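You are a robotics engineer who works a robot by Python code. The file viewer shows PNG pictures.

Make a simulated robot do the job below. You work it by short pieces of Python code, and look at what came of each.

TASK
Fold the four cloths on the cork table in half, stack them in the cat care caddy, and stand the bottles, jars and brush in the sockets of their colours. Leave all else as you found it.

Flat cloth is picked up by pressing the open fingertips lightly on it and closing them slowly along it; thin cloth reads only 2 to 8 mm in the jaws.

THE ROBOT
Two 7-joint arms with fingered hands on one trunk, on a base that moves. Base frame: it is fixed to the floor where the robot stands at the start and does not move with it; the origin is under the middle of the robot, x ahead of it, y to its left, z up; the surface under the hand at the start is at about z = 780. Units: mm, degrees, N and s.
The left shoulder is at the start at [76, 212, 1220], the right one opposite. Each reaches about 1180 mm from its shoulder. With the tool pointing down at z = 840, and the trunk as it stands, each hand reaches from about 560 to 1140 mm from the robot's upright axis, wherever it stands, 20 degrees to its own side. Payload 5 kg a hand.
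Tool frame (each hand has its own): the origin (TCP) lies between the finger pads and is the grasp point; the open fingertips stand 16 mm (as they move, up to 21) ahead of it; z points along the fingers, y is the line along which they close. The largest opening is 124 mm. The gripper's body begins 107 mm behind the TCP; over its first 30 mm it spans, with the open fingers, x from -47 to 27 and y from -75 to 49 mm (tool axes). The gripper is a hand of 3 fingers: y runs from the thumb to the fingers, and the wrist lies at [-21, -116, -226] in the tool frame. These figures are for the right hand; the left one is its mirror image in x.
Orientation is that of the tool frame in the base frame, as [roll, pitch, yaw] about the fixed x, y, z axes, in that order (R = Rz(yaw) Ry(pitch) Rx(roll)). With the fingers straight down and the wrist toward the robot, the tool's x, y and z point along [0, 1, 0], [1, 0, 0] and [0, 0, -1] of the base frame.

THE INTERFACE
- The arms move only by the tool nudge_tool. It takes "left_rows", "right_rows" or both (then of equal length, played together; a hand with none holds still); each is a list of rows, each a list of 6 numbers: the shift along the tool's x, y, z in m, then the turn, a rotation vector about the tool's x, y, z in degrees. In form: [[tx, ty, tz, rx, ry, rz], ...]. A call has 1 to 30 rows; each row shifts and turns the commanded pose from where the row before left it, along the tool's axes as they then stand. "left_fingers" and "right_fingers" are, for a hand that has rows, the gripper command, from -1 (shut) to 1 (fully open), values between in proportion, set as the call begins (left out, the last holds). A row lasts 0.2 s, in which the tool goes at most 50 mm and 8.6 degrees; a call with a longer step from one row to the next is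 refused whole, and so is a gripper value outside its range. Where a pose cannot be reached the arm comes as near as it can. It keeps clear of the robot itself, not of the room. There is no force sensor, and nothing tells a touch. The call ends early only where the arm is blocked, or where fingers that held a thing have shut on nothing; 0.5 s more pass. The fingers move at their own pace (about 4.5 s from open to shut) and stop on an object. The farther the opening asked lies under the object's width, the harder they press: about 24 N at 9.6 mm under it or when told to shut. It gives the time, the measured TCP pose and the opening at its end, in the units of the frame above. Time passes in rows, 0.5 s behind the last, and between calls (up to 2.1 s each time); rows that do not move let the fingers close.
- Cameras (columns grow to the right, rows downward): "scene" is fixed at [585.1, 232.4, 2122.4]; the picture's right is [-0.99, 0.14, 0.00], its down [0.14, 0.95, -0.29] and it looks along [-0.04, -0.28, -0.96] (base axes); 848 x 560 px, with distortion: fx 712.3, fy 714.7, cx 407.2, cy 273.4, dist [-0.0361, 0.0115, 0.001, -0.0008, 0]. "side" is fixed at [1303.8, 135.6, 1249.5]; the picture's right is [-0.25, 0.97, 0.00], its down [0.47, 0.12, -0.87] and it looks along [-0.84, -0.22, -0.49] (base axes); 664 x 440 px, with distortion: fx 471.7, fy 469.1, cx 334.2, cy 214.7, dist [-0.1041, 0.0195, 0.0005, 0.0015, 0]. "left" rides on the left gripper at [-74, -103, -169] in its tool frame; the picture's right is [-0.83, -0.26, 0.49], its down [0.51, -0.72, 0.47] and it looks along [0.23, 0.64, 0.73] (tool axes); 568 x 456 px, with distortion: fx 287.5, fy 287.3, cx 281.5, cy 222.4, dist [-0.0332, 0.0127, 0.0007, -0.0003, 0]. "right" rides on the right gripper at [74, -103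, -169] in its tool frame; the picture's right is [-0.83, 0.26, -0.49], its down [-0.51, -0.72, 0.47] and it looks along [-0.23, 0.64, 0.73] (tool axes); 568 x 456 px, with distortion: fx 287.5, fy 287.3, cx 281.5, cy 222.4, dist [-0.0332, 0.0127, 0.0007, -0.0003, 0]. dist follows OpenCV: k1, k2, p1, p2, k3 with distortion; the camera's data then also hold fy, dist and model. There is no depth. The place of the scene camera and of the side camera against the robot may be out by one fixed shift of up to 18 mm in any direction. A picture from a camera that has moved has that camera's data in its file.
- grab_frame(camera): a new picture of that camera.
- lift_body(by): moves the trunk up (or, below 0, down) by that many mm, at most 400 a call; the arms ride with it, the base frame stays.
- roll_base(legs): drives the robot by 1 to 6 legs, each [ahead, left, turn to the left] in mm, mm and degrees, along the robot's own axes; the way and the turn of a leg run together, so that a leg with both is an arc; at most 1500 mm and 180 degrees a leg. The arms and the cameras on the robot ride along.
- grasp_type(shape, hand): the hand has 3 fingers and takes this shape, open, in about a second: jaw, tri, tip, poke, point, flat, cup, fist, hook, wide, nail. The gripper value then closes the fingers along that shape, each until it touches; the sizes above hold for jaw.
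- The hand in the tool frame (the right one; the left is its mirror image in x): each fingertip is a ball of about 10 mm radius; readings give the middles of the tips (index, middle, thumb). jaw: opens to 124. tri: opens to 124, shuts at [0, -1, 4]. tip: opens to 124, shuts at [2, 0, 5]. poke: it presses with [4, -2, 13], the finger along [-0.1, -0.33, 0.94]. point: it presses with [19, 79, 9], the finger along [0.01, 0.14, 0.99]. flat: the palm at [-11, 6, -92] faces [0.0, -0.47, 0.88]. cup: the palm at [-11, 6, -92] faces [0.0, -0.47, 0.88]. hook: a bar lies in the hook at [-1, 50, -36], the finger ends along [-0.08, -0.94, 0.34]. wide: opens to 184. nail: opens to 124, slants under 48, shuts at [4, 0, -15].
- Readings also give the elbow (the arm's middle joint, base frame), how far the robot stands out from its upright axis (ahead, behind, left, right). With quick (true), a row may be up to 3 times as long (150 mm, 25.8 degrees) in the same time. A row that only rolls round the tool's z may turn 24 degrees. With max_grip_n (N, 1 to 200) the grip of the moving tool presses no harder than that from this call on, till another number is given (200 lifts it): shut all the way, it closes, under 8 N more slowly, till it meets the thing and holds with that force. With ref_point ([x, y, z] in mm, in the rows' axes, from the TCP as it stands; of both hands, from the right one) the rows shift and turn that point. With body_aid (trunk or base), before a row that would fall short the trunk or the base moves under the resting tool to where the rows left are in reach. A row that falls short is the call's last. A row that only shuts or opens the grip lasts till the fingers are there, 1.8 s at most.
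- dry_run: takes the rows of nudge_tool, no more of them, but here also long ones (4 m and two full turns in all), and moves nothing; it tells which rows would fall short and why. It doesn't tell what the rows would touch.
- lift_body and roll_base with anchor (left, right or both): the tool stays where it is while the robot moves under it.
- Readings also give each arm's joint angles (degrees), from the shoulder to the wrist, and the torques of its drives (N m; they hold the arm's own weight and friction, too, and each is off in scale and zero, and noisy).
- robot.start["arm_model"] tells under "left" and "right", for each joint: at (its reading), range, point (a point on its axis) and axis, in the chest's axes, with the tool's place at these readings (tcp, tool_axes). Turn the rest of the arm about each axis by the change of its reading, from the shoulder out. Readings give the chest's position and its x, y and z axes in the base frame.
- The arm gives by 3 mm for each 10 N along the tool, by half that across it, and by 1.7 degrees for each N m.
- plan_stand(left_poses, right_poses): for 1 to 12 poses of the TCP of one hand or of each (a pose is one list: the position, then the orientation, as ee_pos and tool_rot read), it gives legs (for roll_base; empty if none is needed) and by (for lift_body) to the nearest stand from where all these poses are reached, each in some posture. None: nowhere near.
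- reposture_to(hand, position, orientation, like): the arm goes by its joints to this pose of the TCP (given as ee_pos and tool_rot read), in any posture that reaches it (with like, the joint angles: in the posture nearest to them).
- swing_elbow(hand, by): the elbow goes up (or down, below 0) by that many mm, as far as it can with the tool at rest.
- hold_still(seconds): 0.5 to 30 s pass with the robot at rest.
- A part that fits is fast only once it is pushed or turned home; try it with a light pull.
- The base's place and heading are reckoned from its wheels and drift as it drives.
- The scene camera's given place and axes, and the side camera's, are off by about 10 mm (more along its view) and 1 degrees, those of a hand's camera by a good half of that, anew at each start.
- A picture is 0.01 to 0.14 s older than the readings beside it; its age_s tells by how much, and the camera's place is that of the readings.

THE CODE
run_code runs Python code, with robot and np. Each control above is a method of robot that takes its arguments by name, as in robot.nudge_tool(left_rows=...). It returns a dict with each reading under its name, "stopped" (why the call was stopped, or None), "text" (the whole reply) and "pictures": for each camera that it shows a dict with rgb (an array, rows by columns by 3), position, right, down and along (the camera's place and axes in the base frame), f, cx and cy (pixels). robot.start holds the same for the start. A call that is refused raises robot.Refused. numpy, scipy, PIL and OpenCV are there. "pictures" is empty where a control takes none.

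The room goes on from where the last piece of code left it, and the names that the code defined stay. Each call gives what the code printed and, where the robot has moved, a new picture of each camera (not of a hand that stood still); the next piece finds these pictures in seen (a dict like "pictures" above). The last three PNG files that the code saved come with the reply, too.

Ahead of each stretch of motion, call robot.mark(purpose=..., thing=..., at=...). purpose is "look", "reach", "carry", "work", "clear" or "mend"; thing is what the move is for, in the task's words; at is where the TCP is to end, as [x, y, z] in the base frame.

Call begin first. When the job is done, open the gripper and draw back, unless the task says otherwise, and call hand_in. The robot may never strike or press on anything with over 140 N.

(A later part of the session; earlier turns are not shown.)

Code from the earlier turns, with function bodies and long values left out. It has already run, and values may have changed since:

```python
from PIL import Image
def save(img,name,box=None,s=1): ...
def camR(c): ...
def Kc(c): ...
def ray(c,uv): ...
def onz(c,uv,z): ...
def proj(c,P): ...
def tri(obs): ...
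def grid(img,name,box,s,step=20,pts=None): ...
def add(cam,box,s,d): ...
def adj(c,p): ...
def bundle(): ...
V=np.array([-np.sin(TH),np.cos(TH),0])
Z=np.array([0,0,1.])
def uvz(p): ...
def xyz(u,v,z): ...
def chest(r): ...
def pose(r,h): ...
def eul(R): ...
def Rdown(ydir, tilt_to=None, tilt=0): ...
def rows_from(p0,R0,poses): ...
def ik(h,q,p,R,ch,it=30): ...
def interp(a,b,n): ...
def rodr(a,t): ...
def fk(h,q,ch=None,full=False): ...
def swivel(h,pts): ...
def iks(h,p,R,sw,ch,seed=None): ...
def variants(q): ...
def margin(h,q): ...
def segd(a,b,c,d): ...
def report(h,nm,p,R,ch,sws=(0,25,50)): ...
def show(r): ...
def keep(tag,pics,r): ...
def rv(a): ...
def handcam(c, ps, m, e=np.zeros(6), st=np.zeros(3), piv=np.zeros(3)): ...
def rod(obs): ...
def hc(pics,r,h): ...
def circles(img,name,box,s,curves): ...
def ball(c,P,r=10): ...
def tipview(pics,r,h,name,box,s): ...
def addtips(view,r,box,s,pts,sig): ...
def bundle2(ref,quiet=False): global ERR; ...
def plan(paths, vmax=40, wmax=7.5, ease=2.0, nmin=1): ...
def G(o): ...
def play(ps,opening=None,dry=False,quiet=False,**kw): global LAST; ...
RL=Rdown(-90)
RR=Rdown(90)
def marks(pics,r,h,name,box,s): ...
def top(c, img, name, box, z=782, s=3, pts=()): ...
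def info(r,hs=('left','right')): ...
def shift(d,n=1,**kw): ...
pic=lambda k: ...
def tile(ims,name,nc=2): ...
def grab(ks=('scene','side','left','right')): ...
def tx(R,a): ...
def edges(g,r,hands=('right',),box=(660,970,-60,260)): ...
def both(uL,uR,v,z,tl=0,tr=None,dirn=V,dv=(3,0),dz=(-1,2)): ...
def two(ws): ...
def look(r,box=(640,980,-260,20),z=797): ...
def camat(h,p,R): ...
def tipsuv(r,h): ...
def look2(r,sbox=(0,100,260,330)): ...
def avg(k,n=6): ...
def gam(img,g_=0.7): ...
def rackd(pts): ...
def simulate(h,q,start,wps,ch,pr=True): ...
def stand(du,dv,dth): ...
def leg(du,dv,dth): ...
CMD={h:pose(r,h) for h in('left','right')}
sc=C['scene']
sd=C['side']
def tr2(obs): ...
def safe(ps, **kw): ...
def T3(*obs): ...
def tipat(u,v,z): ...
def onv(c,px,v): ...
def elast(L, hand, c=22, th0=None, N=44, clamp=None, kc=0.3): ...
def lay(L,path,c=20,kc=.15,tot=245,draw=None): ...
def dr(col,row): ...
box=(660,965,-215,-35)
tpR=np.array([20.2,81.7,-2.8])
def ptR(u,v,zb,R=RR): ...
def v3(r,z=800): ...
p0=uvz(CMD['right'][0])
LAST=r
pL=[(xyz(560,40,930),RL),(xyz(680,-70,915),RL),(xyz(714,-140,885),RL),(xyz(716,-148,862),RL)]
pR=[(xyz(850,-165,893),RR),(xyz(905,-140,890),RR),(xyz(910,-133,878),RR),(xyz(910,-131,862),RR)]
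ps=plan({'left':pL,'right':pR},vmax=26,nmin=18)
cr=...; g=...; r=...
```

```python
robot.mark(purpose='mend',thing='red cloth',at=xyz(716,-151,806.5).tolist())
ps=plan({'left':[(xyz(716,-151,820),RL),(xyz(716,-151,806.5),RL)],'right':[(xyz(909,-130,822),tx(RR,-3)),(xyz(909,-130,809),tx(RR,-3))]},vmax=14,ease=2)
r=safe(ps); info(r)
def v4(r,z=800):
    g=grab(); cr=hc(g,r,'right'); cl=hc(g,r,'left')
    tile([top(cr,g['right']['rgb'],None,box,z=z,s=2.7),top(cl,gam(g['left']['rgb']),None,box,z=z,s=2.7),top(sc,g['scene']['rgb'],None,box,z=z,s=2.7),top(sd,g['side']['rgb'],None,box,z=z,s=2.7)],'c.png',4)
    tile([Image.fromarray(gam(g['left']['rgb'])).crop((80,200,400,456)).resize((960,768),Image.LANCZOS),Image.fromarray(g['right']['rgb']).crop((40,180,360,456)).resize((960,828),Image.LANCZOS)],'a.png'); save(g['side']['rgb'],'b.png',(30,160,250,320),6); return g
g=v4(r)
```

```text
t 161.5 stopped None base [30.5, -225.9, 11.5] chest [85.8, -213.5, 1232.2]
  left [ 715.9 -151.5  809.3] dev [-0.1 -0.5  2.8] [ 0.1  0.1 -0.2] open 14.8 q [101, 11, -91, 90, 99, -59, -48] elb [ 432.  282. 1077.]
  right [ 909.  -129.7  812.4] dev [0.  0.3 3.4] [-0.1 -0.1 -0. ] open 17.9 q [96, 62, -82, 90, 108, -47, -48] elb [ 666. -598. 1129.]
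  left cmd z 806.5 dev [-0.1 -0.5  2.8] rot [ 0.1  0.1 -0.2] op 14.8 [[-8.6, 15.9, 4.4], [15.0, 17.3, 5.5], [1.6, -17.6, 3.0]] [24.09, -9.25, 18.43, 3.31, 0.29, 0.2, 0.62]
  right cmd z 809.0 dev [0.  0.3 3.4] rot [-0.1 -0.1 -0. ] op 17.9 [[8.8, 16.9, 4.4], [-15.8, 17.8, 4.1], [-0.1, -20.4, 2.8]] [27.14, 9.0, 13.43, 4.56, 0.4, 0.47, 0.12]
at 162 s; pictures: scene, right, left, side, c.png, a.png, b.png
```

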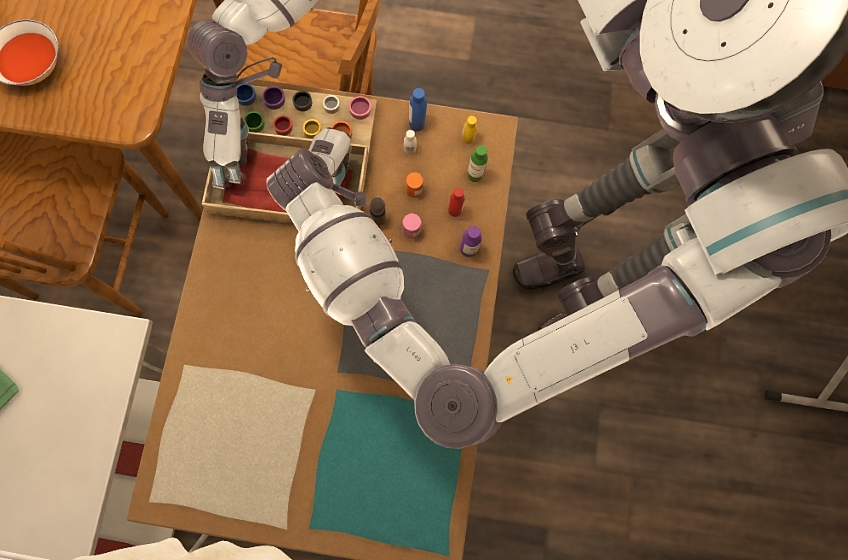

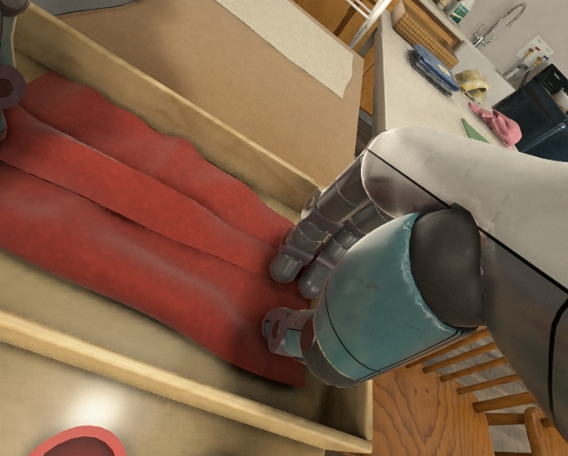

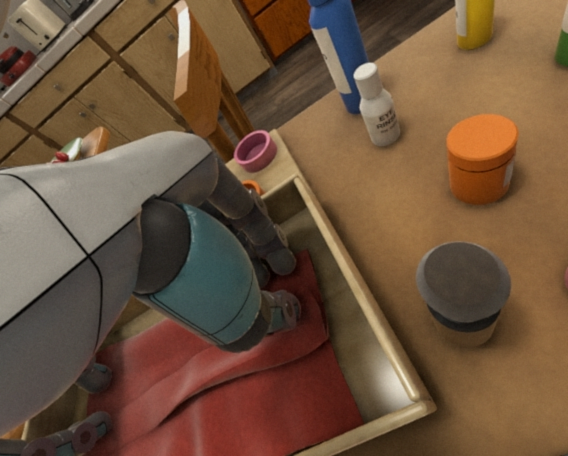

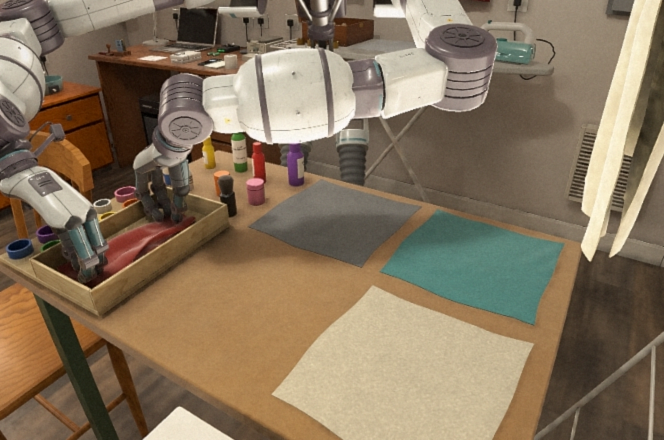

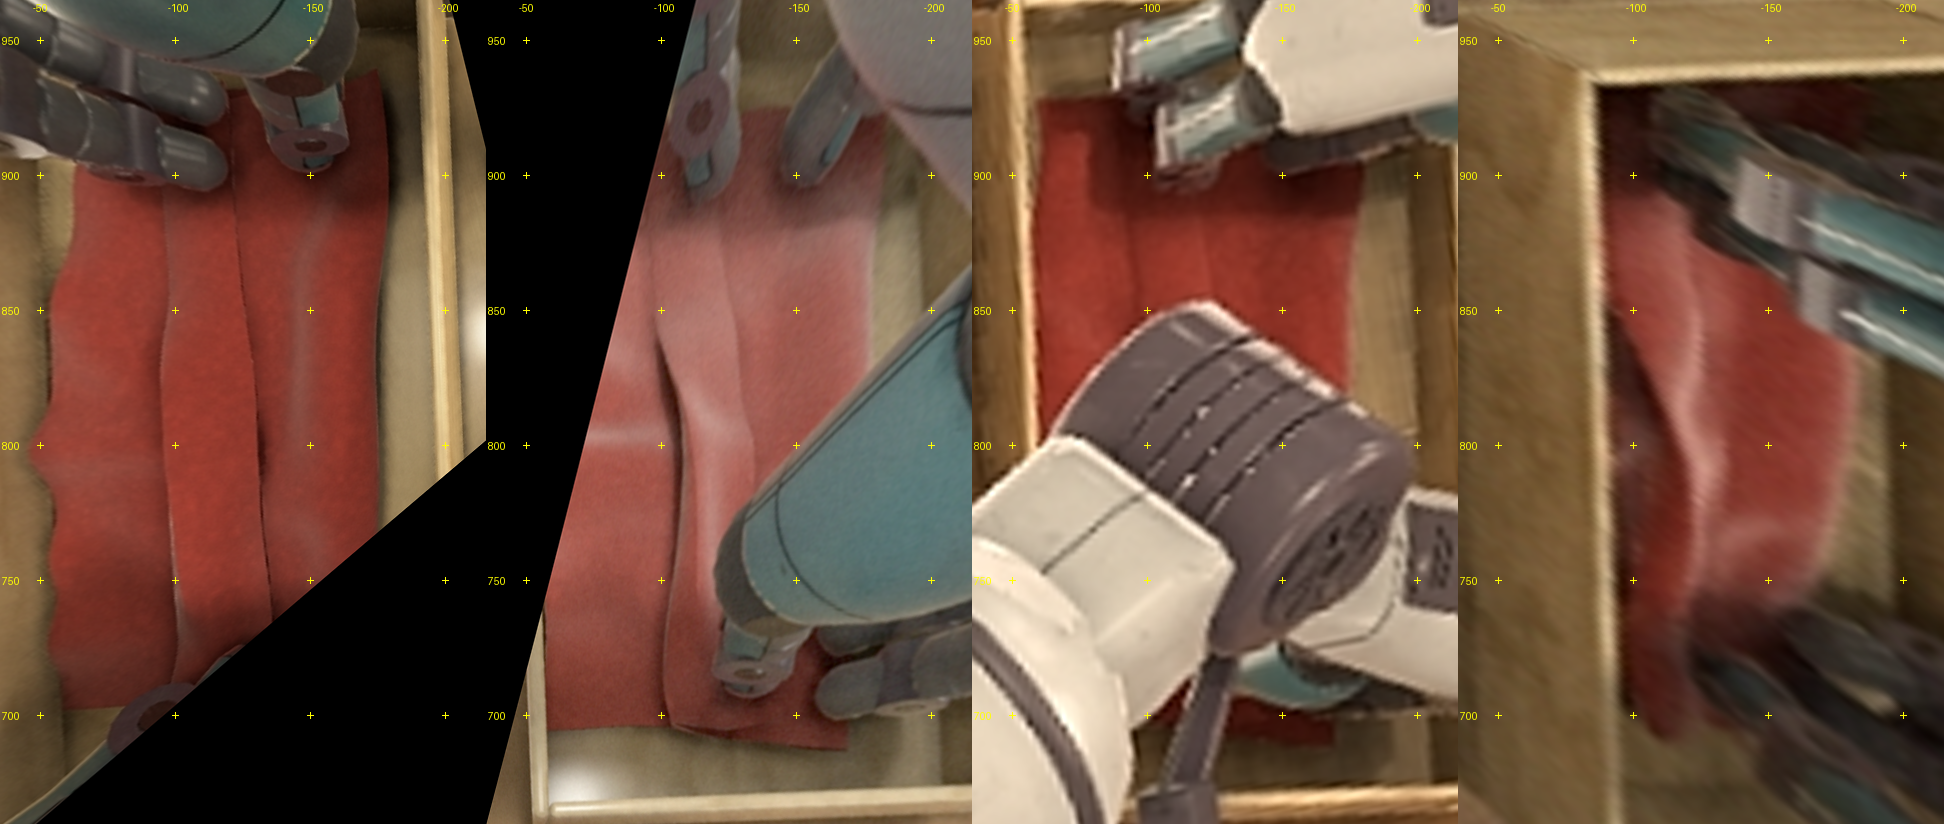

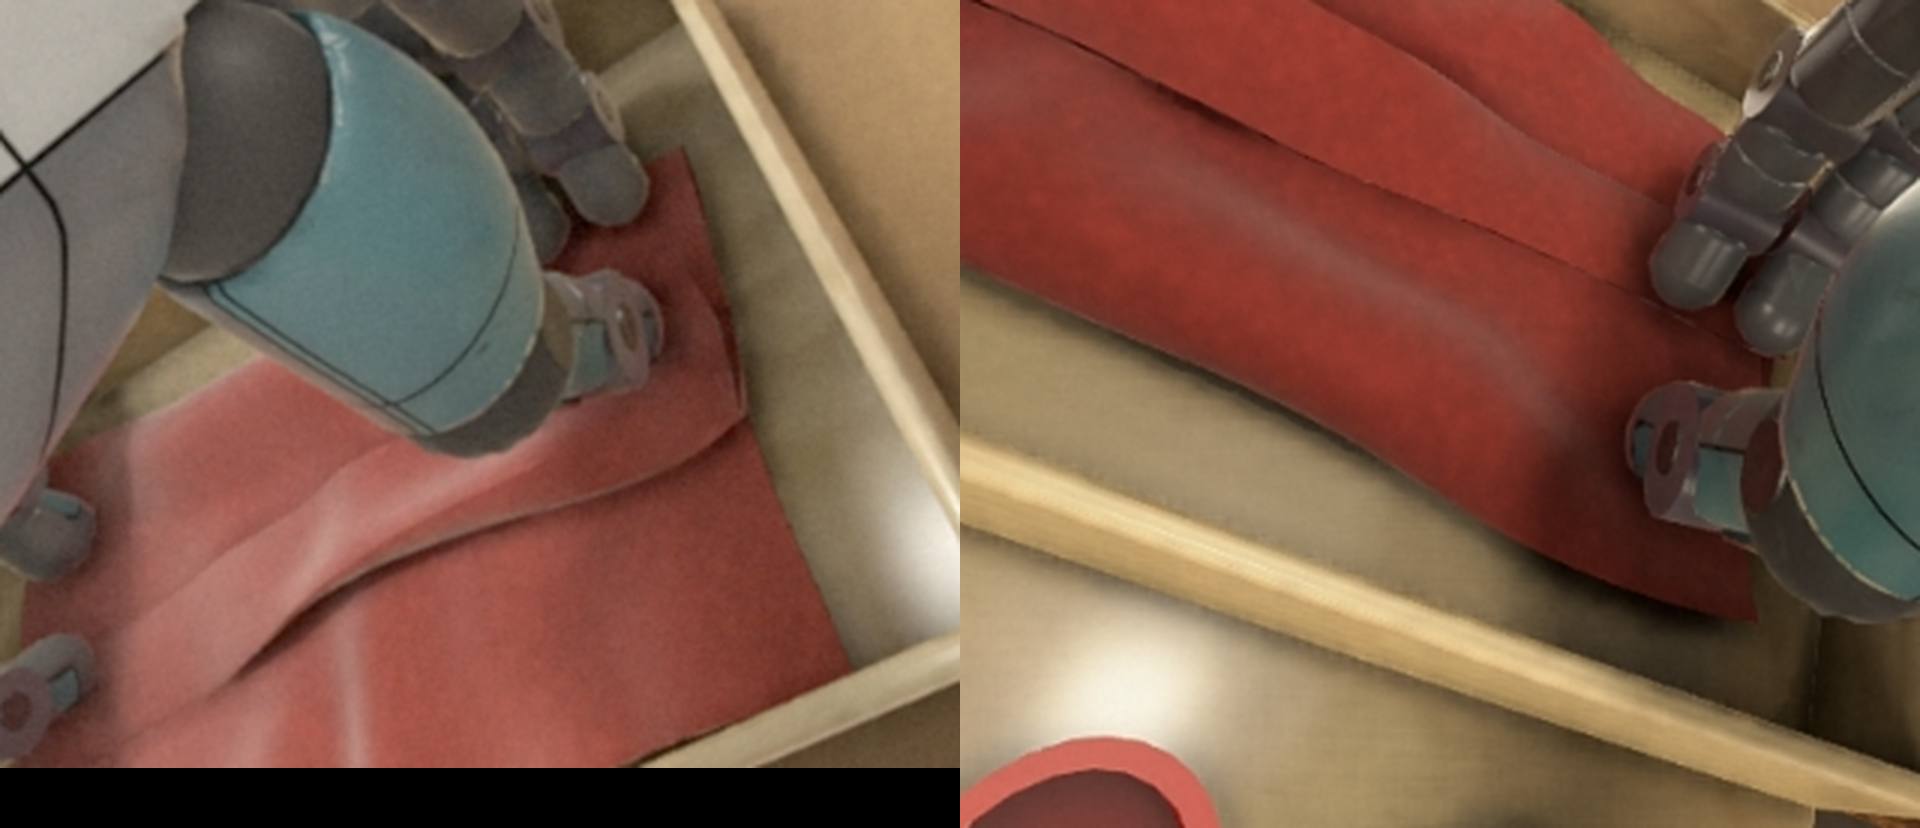

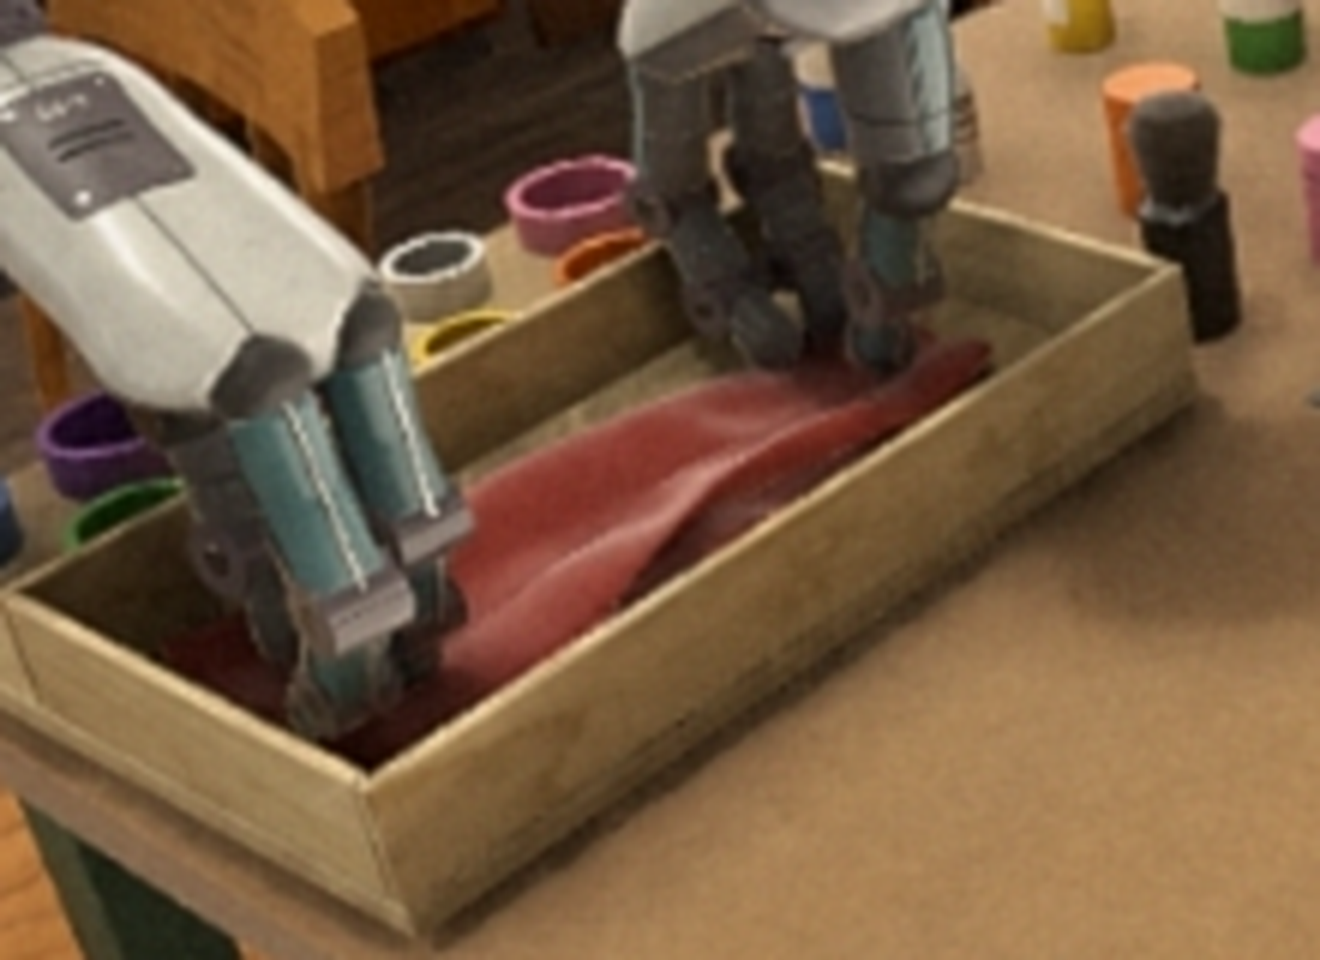

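```python
L=[(xyz(716,-151+14.5*(i+1)/6,806.5),RL) for i in range(6)]
Rr=[(xyz(909,-130+11*min(1,(i+1)/4),809),tx(RR,-3+0.9*min(1,(i+1)/4))) for i in range(6)]
robot.mark(purpose='mend',thing='red cloth',at=L[-1][0].tolist())
r=safe({'left':L,'right':Rr},opening={'left':44,'right':40}); info(r); g=v4(r)
```

```text
t 163.3 stopped None base [30.6, -225.9, 11.5] chest [86.4, -213.3, 1231.2]
  left [ 716.1 -137.   809.4] dev [ 0.1 -0.5  2.9] [ 0.4  0.1 -0.1] open 45.2 q [101, 12, -91, 90, 100, -59, -49] elb [ 428.  291. 1081.]
  right [ 908.4 -119.2  810.2] dev [-0.6 -0.2  1.2] [ 0.  -0.2  0.1] open 27.4 q [97, 61, -83, 90, 107, -47, -45] elb [ 671. -590. 1128.]
  left cmd z 806.5 dev [ 0.1 -0.5  2.9] rot [ 0.4  0.1 -0.1] op 45.2 [[-9.3, 31.6, 4.8], [14.9, 32.1, 5.6], [0.0, -34.7, 3.5]] [23.87, -7.87, 18.86, 2.23, 0.24, 0.27, 0.72]
  right cmd z 809.0 dev [-0.6 -0.2  1.2] rot [ 0.  -0.2  0.1] op 27.4 [[9.2, 22.2, 4.4], [-15.5, 24.0, 3.6], [0.9, -13.3, 0.8]] [29.73, 10.39, 15.33, 4.5, 0.59, 0.41, 0.19]
at 164 s; pictures: scene, right, left, side, c.png, a.png, b.png
```

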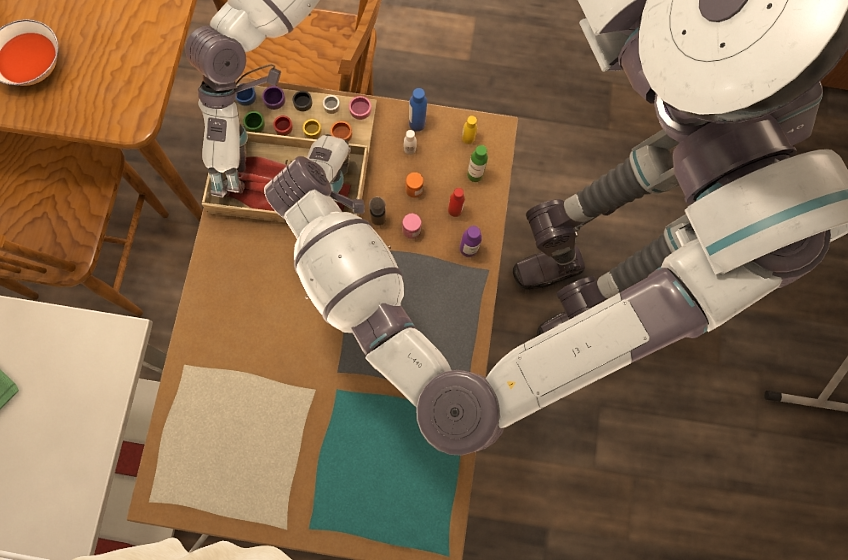

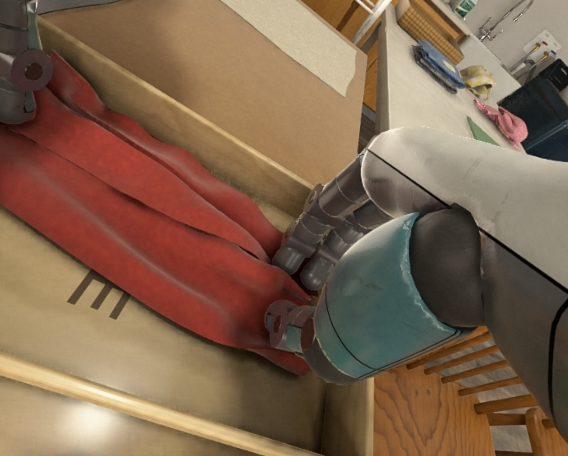

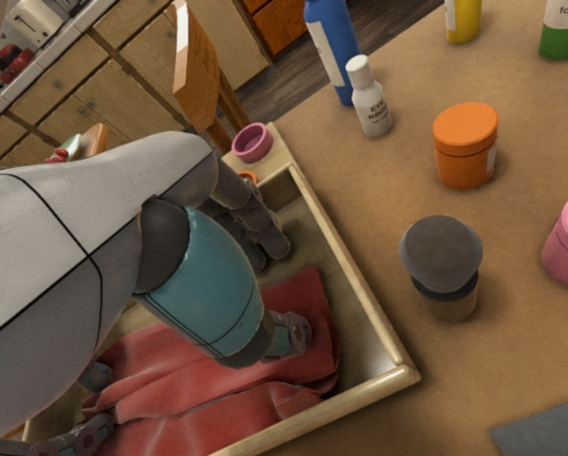

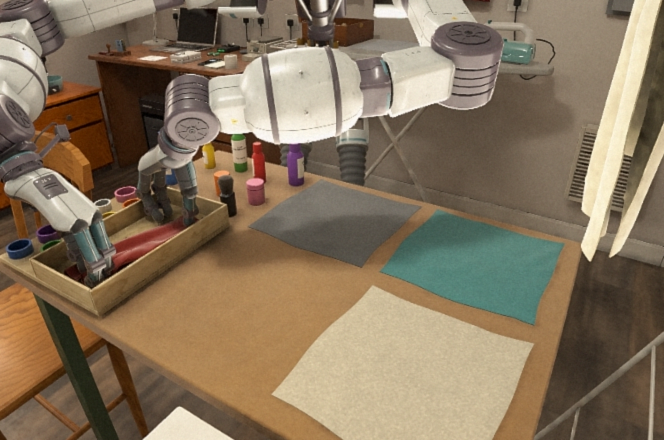

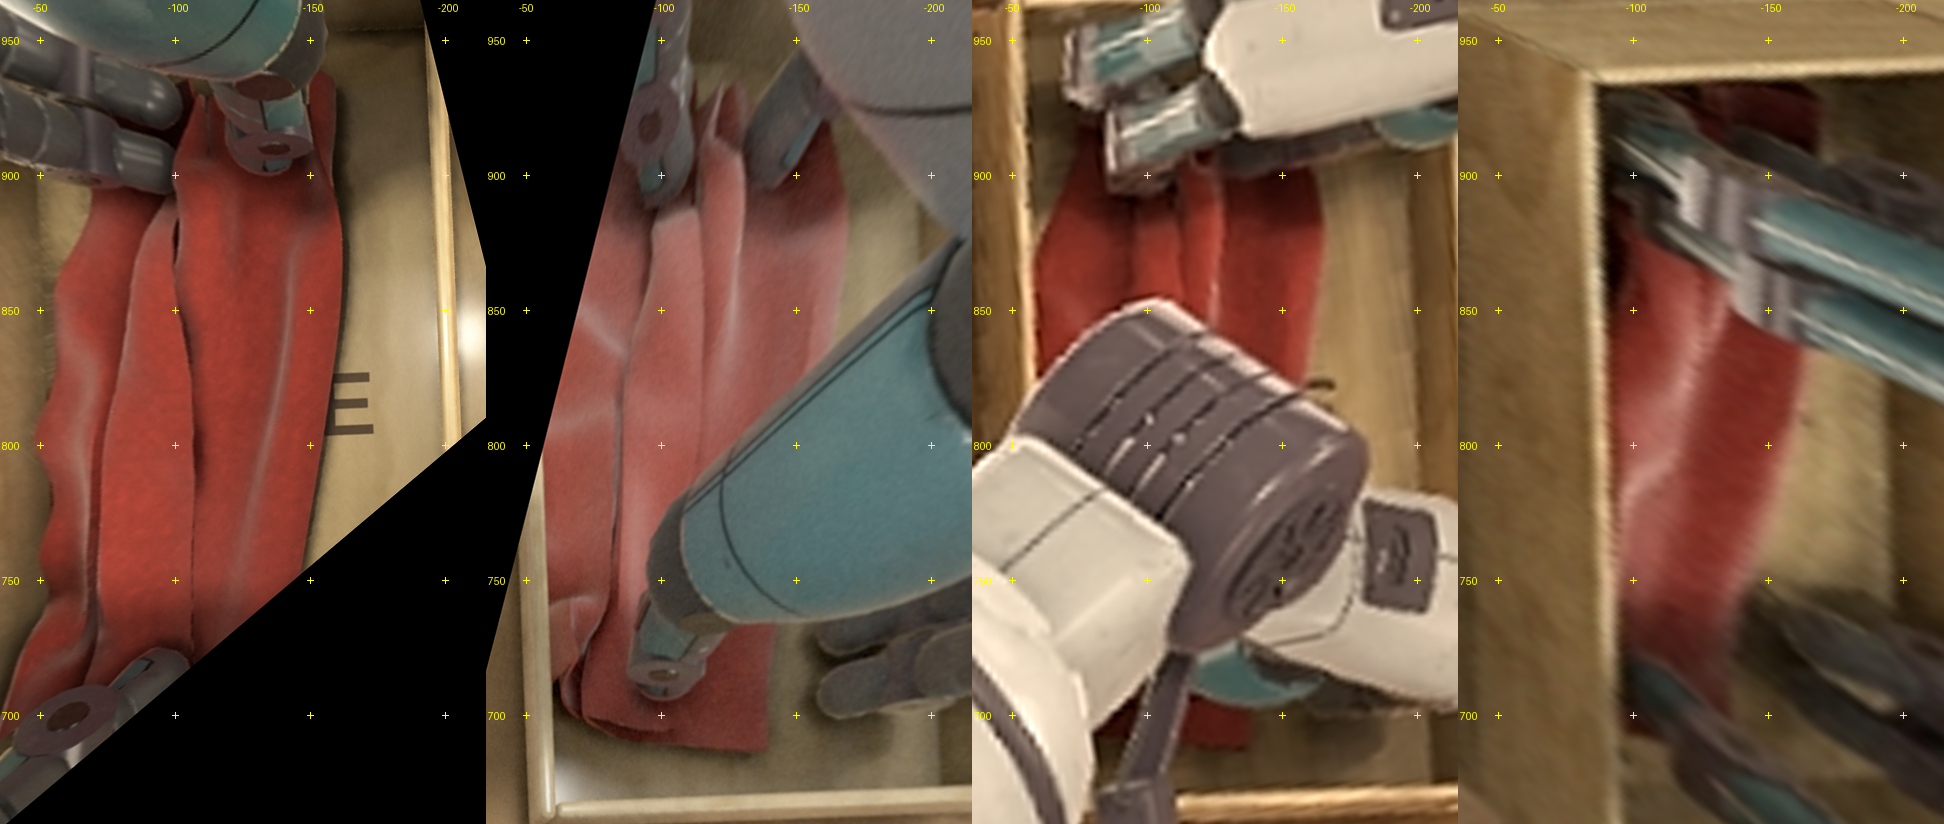

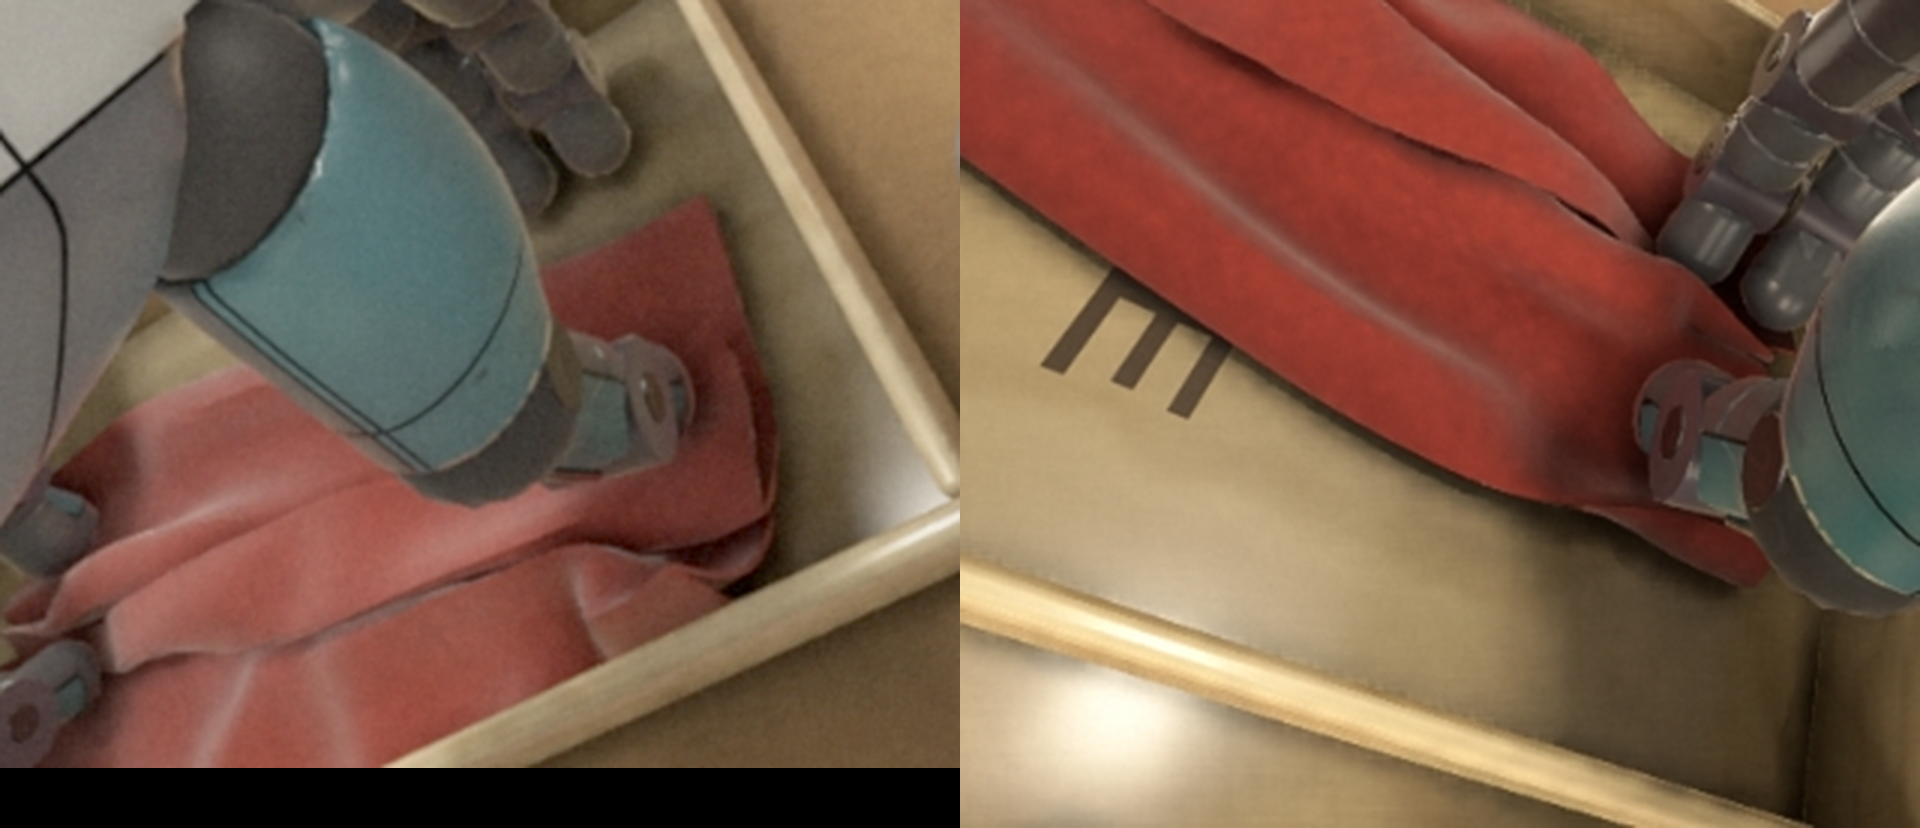

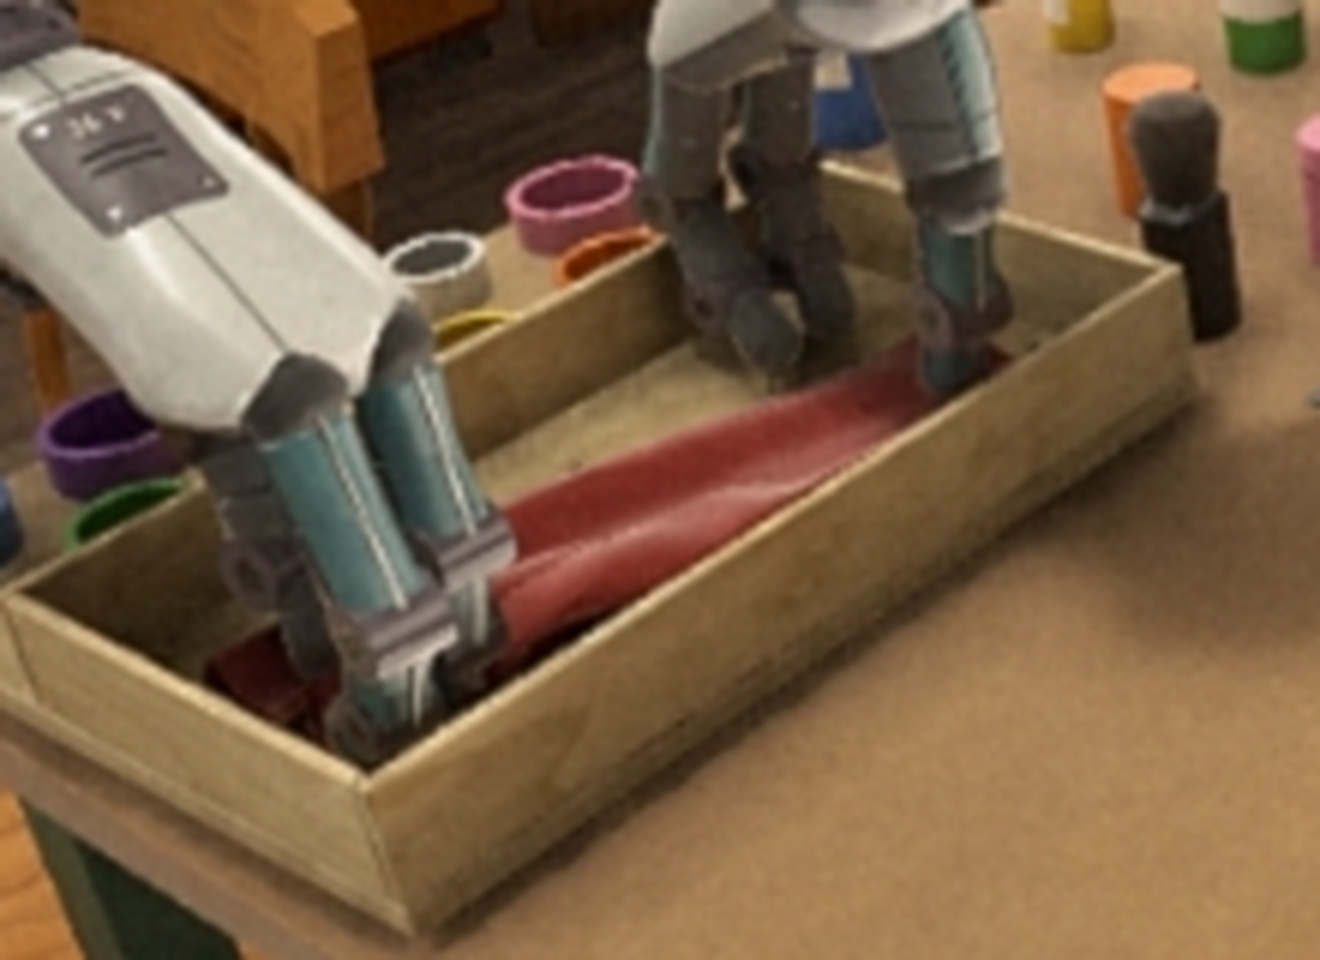

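```python
print(r['text'][:1500])
g={k:avg(k,4) for k in ('scene','side','left','right')}
save(g['right']['rgb'],'a.png',(0,20,400,420),4); save(gam(g['left']['rgb']),'b.png',(40,220,400,456),5)
```

```text
t: 163.3
left_ee_pos: [644.8, -340.4, 809.4]
left_tool_rot: [-179.6, -0.1, -16.9]
left_opening: 45.2
left_shape: jaw
left_fingertips: [[-9.3, 31.6, 4.8], [14.9, 32.1, 5.6], [0.0, -34.7, 3.5]]
left_joint angles: [101.4, 12.3, -90.9, 89.7, 99.9, -58.7, -48.6]
left_joint torques: [23.87, -7.87, 18.86, 2.23, 0.24, 0.27, 0.72]
left_elbow: [494.1, 153.0, 1081.0]
right_ee_pos: [833.9, -379.6, 810.2]
right_tool_rot: [177.9, 0.2, 162.9]
right_opening: 27.4
right_shape: jaw
right_fingertips: [[9.2, 22.2, 4.4], [-15.5, 24.0, 3.6], [0.9, -13.3, 0.8]]
right_joint angles: [96.8, 60.6, -82.8, 89.6, 106.6, -46.9, -45.3]
right_joint torques: [29.73, 10.39, 15.33, 4.5, 0.59, 0.41, 0.19]
right_elbow: [469.0, -760.2, 1128.1]
left joints allow a turn about the tool's z of: [140.0, -190.0]
right joints allow a turn about the tool's z of: [190.0, -140.0]
trunk travel left (down, up): [-417.0, 147.0]
robot x, y, heading: [30.6, -225.9, 11.5]
stands out: [820.0, 260.0, 350.0, 690.0]
chest position: [86.4, -213.3, 1231.2]
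chest axes: [[0.8617, 0.1731, -0.4771], [-0.1971, 0.9804, -0.0003], [0.4676, 0.0943, 0.8789]]
at 164 s; pictures: a.png, b.png
```

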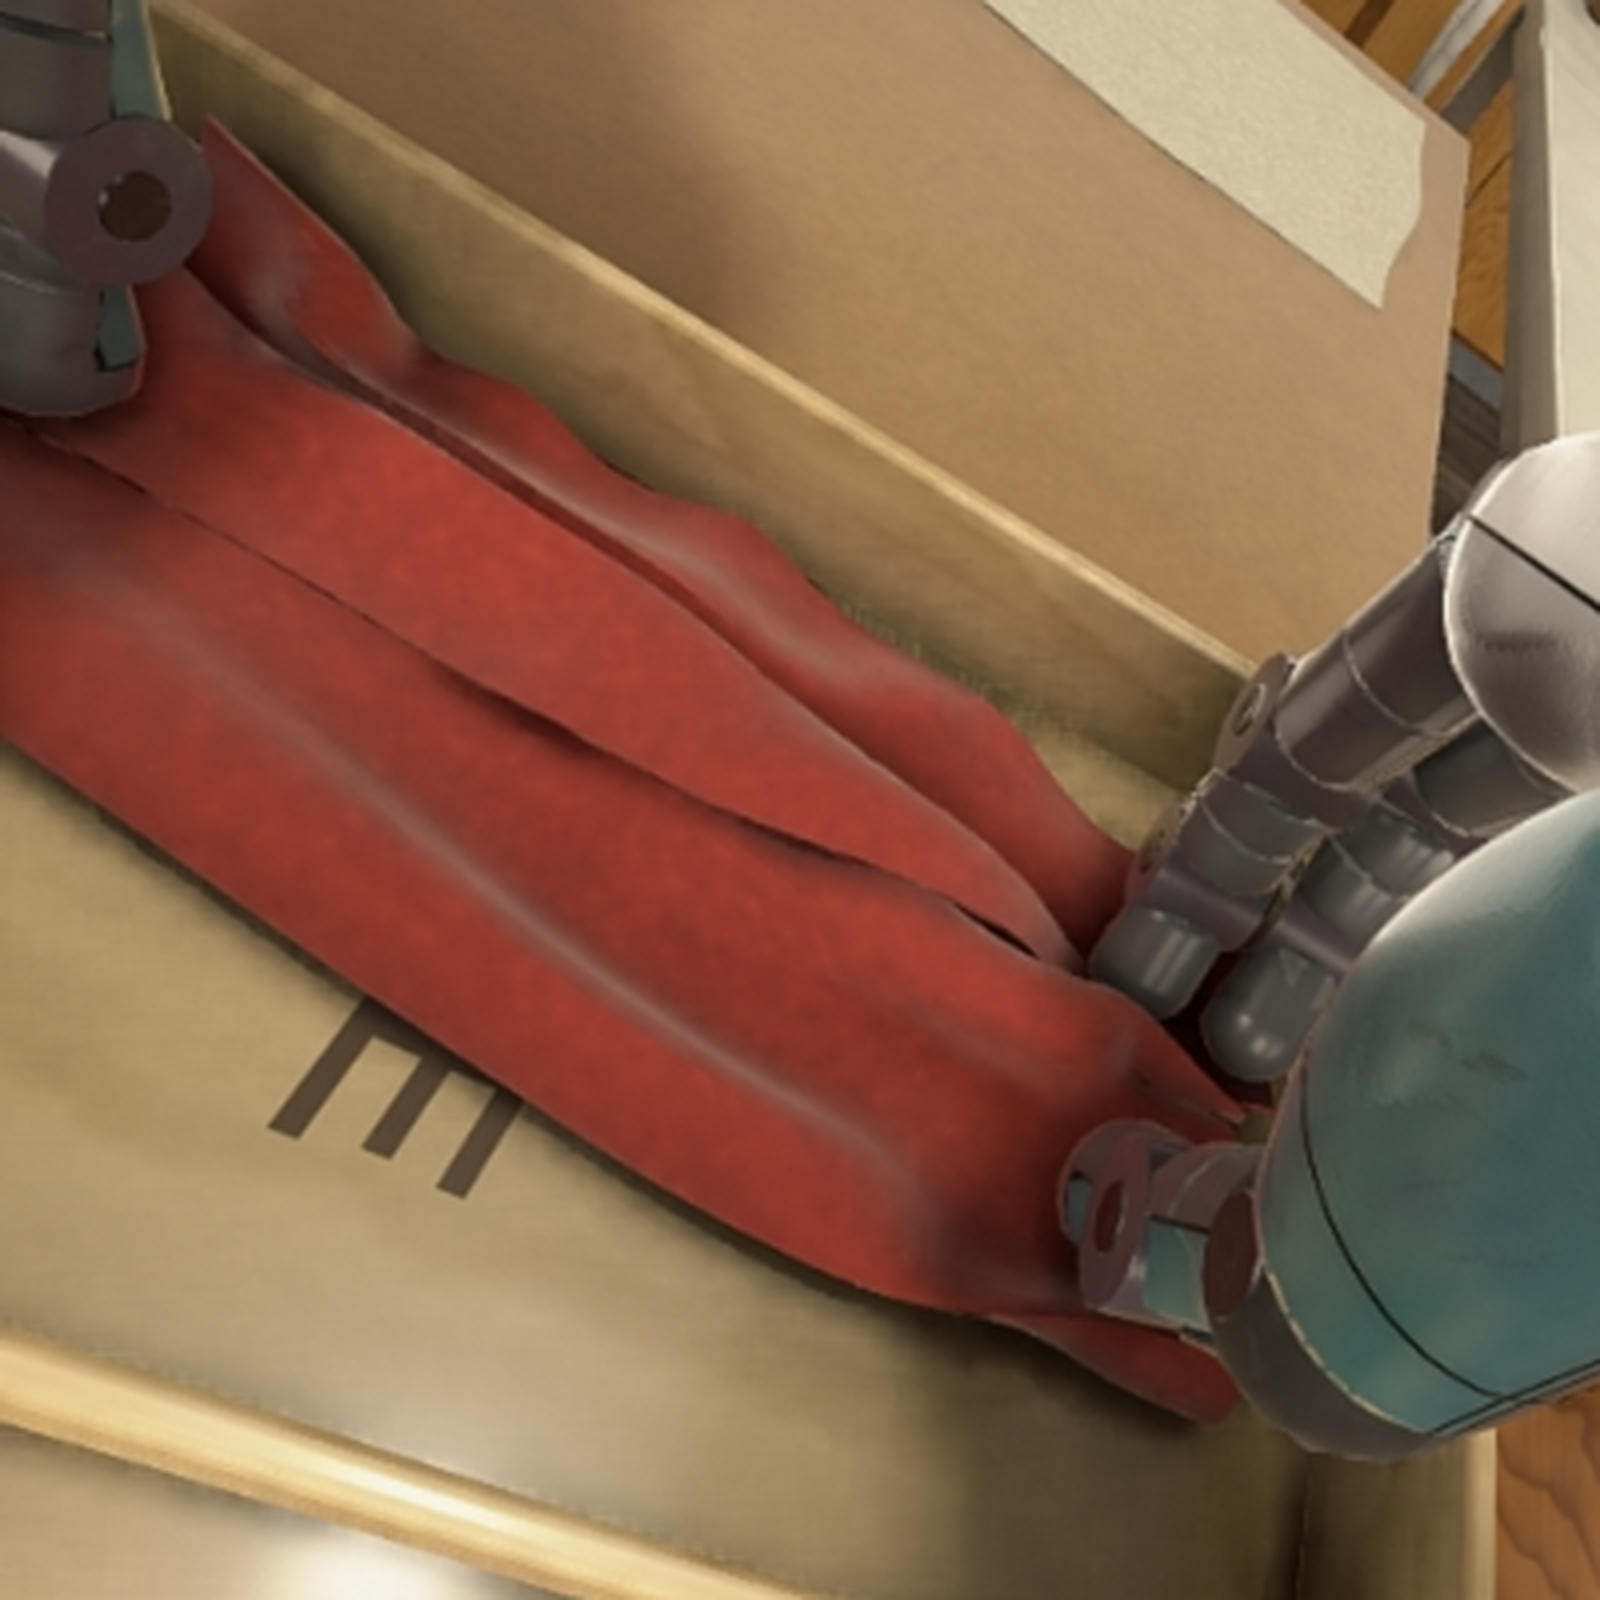

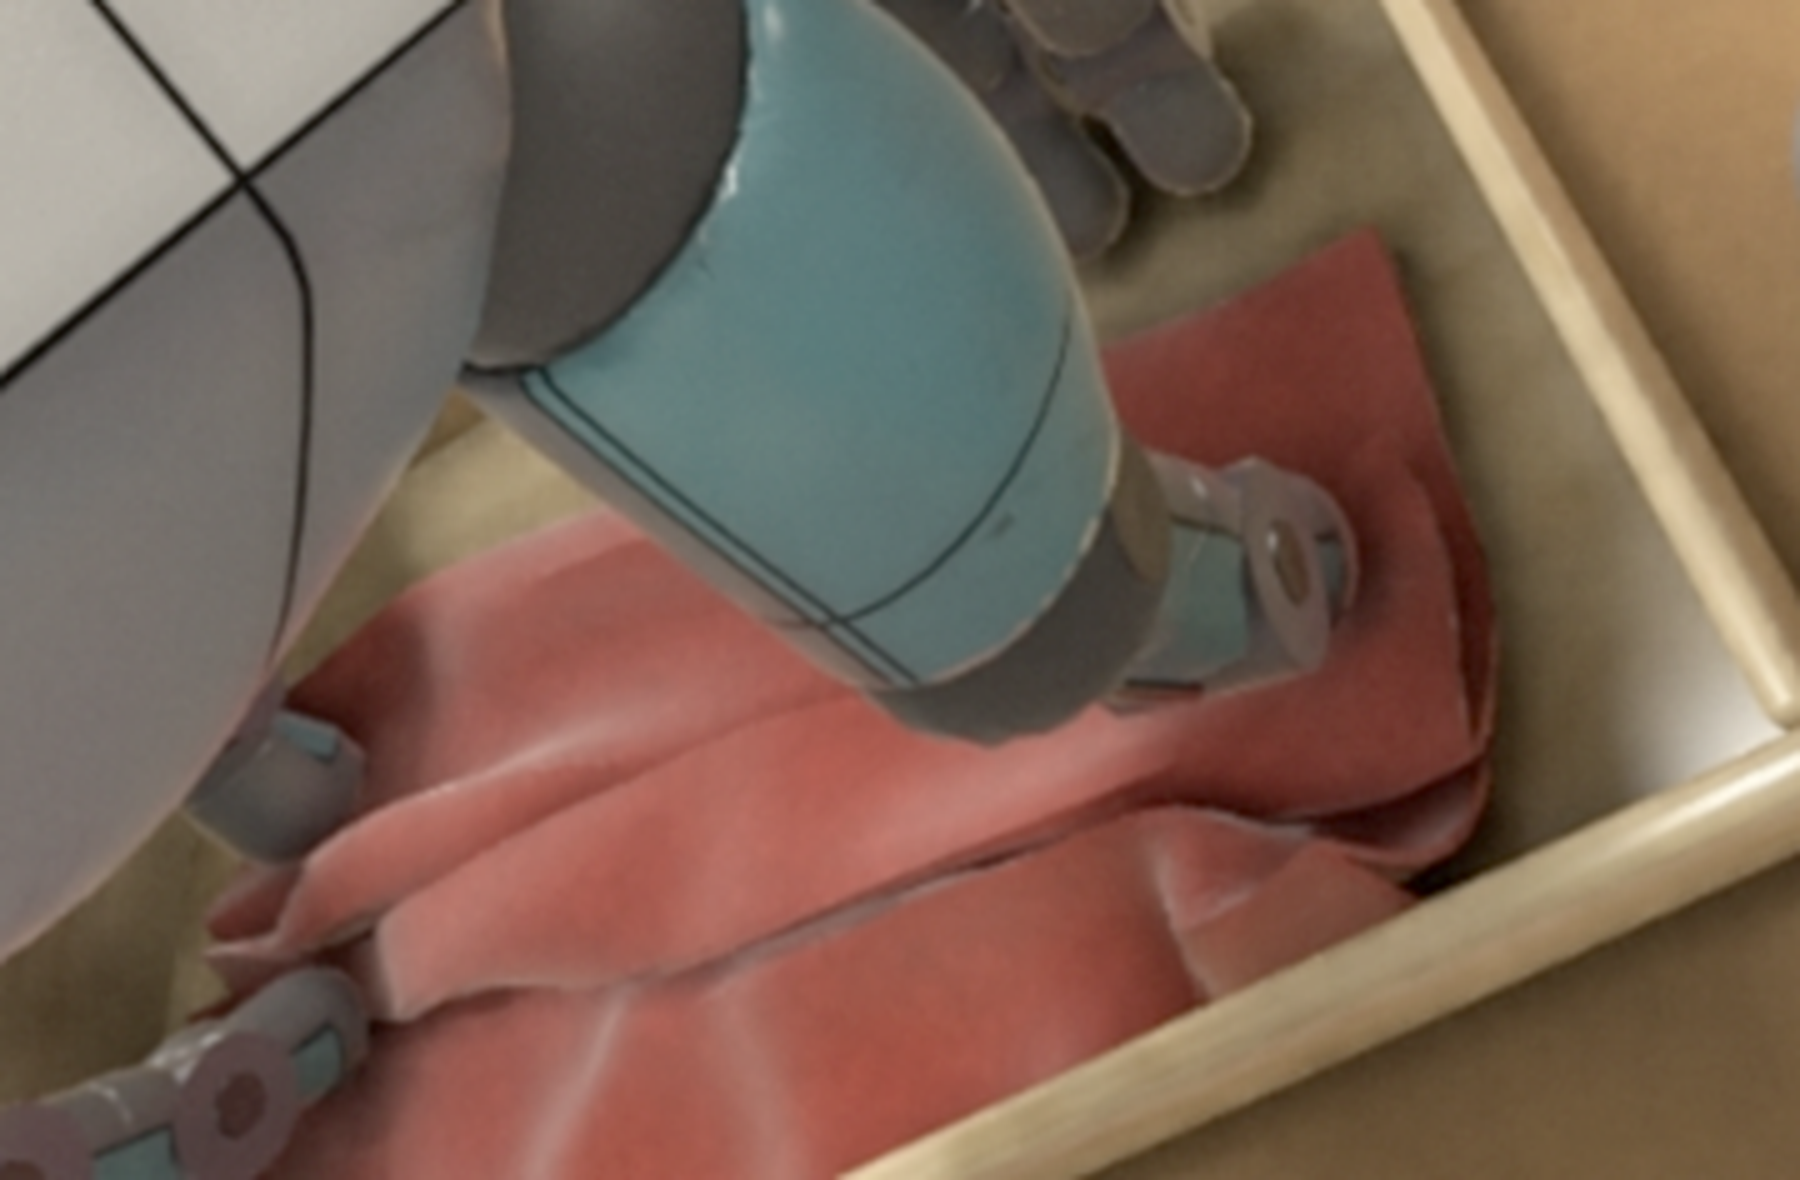

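```python
tt=np.array([0,-34.7,3.5]); P0=CMD['left'][0]+CMD['left'][1]@tt
def th_(dv,a,dz=0): 
    R=Rdown(-90,-V,a); return (P0+dv*V+dz*Z-R@tt,R)
pL=[th_(-3,14),th_(-10,27),th_(-24,35),th_(-37,36)]
pR=[(xyz(909,-119,822),RR),(xyz(909,-121,850),RR),(xyz(912,-135,885),RR),(xyz(915,-150,905),RR)]
ps=plan({'left':pL,'right':pR},vmax=16,wmax=5,ease=1.5)
simulate('left',np.array(LAST['left_joint angles']),CMD['left'],[('a',pL[-1]),('b',(xyz(735,-95,880),Rdown(0))),('c',(xyz(735,-85,808),Rdown(0)))],chest(LAST))
if play(ps,dry=True):
    robot.mark(purpose='mend',thing='red cloth',at=pL[-1][0].tolist())
    r=safe(ps); info(r); g=v4(r)
```

```text
left a [ 82.  15. -72.  83. 123. -59. -77.] err 0.0 elbow [353. 281. 949.] rack 283
left b [100.  16. -86. 111.  39. -80.  67.] err 0.1 elbow [ 406.  314. 1076.] rack 225
left c [ 96.  17. -90. 109.  34. -75.  67.] err 0.0 elbow [ 388.  314. 1039.] rack 278
dry 11 every row is in reach
t 166.3 stopped None base [30.6, -225.9, 11.5] chest [86.7, -213.1, 1231.5]
  left [ 716.3 -164.8  828.6] dev [0.3 0.  2.4] [ 0.2 -0.2 -0.1] open 45.2 q [82, 16, -73, 84, 124, -58, -77] elb [356. 283. 954.]
  right [ 914.7 -150.   905.3] dev [-0.3 -0.   0.3] [-0.4 -0.1  0.1] open 38.8 q [104, 65, -82, 93, 108, -55, -42] elb [ 663. -614. 1169.]
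  left cmd z 826.2 dev [0.3 0.  2.4] rot [ 0.2 -0.2 -0.1] op 45.2 [[-9.3, 31.6, 4.8], [14.9, 32.1, 5.6], [0.5, -33.2, 3.4]] [22.78, -9.01, 16.85, 8.78, 0.8, 0.11, 0.73]
  right cmd z 905.0 dev [-0.3 -0.   0.3] rot [-0.4 -0.1  0.1] op 38.8 [[8.9, 30.0, 4.9], [-16.3, 29.2, 4.9], [-0.1, -30.8, 4.4]] [29.84, 6.32, 17.05, 3.38, 0.86, 0.63, 0.22]
at 166 s; pictures: scene, right, left, side, c.png, a.png, b.png
```

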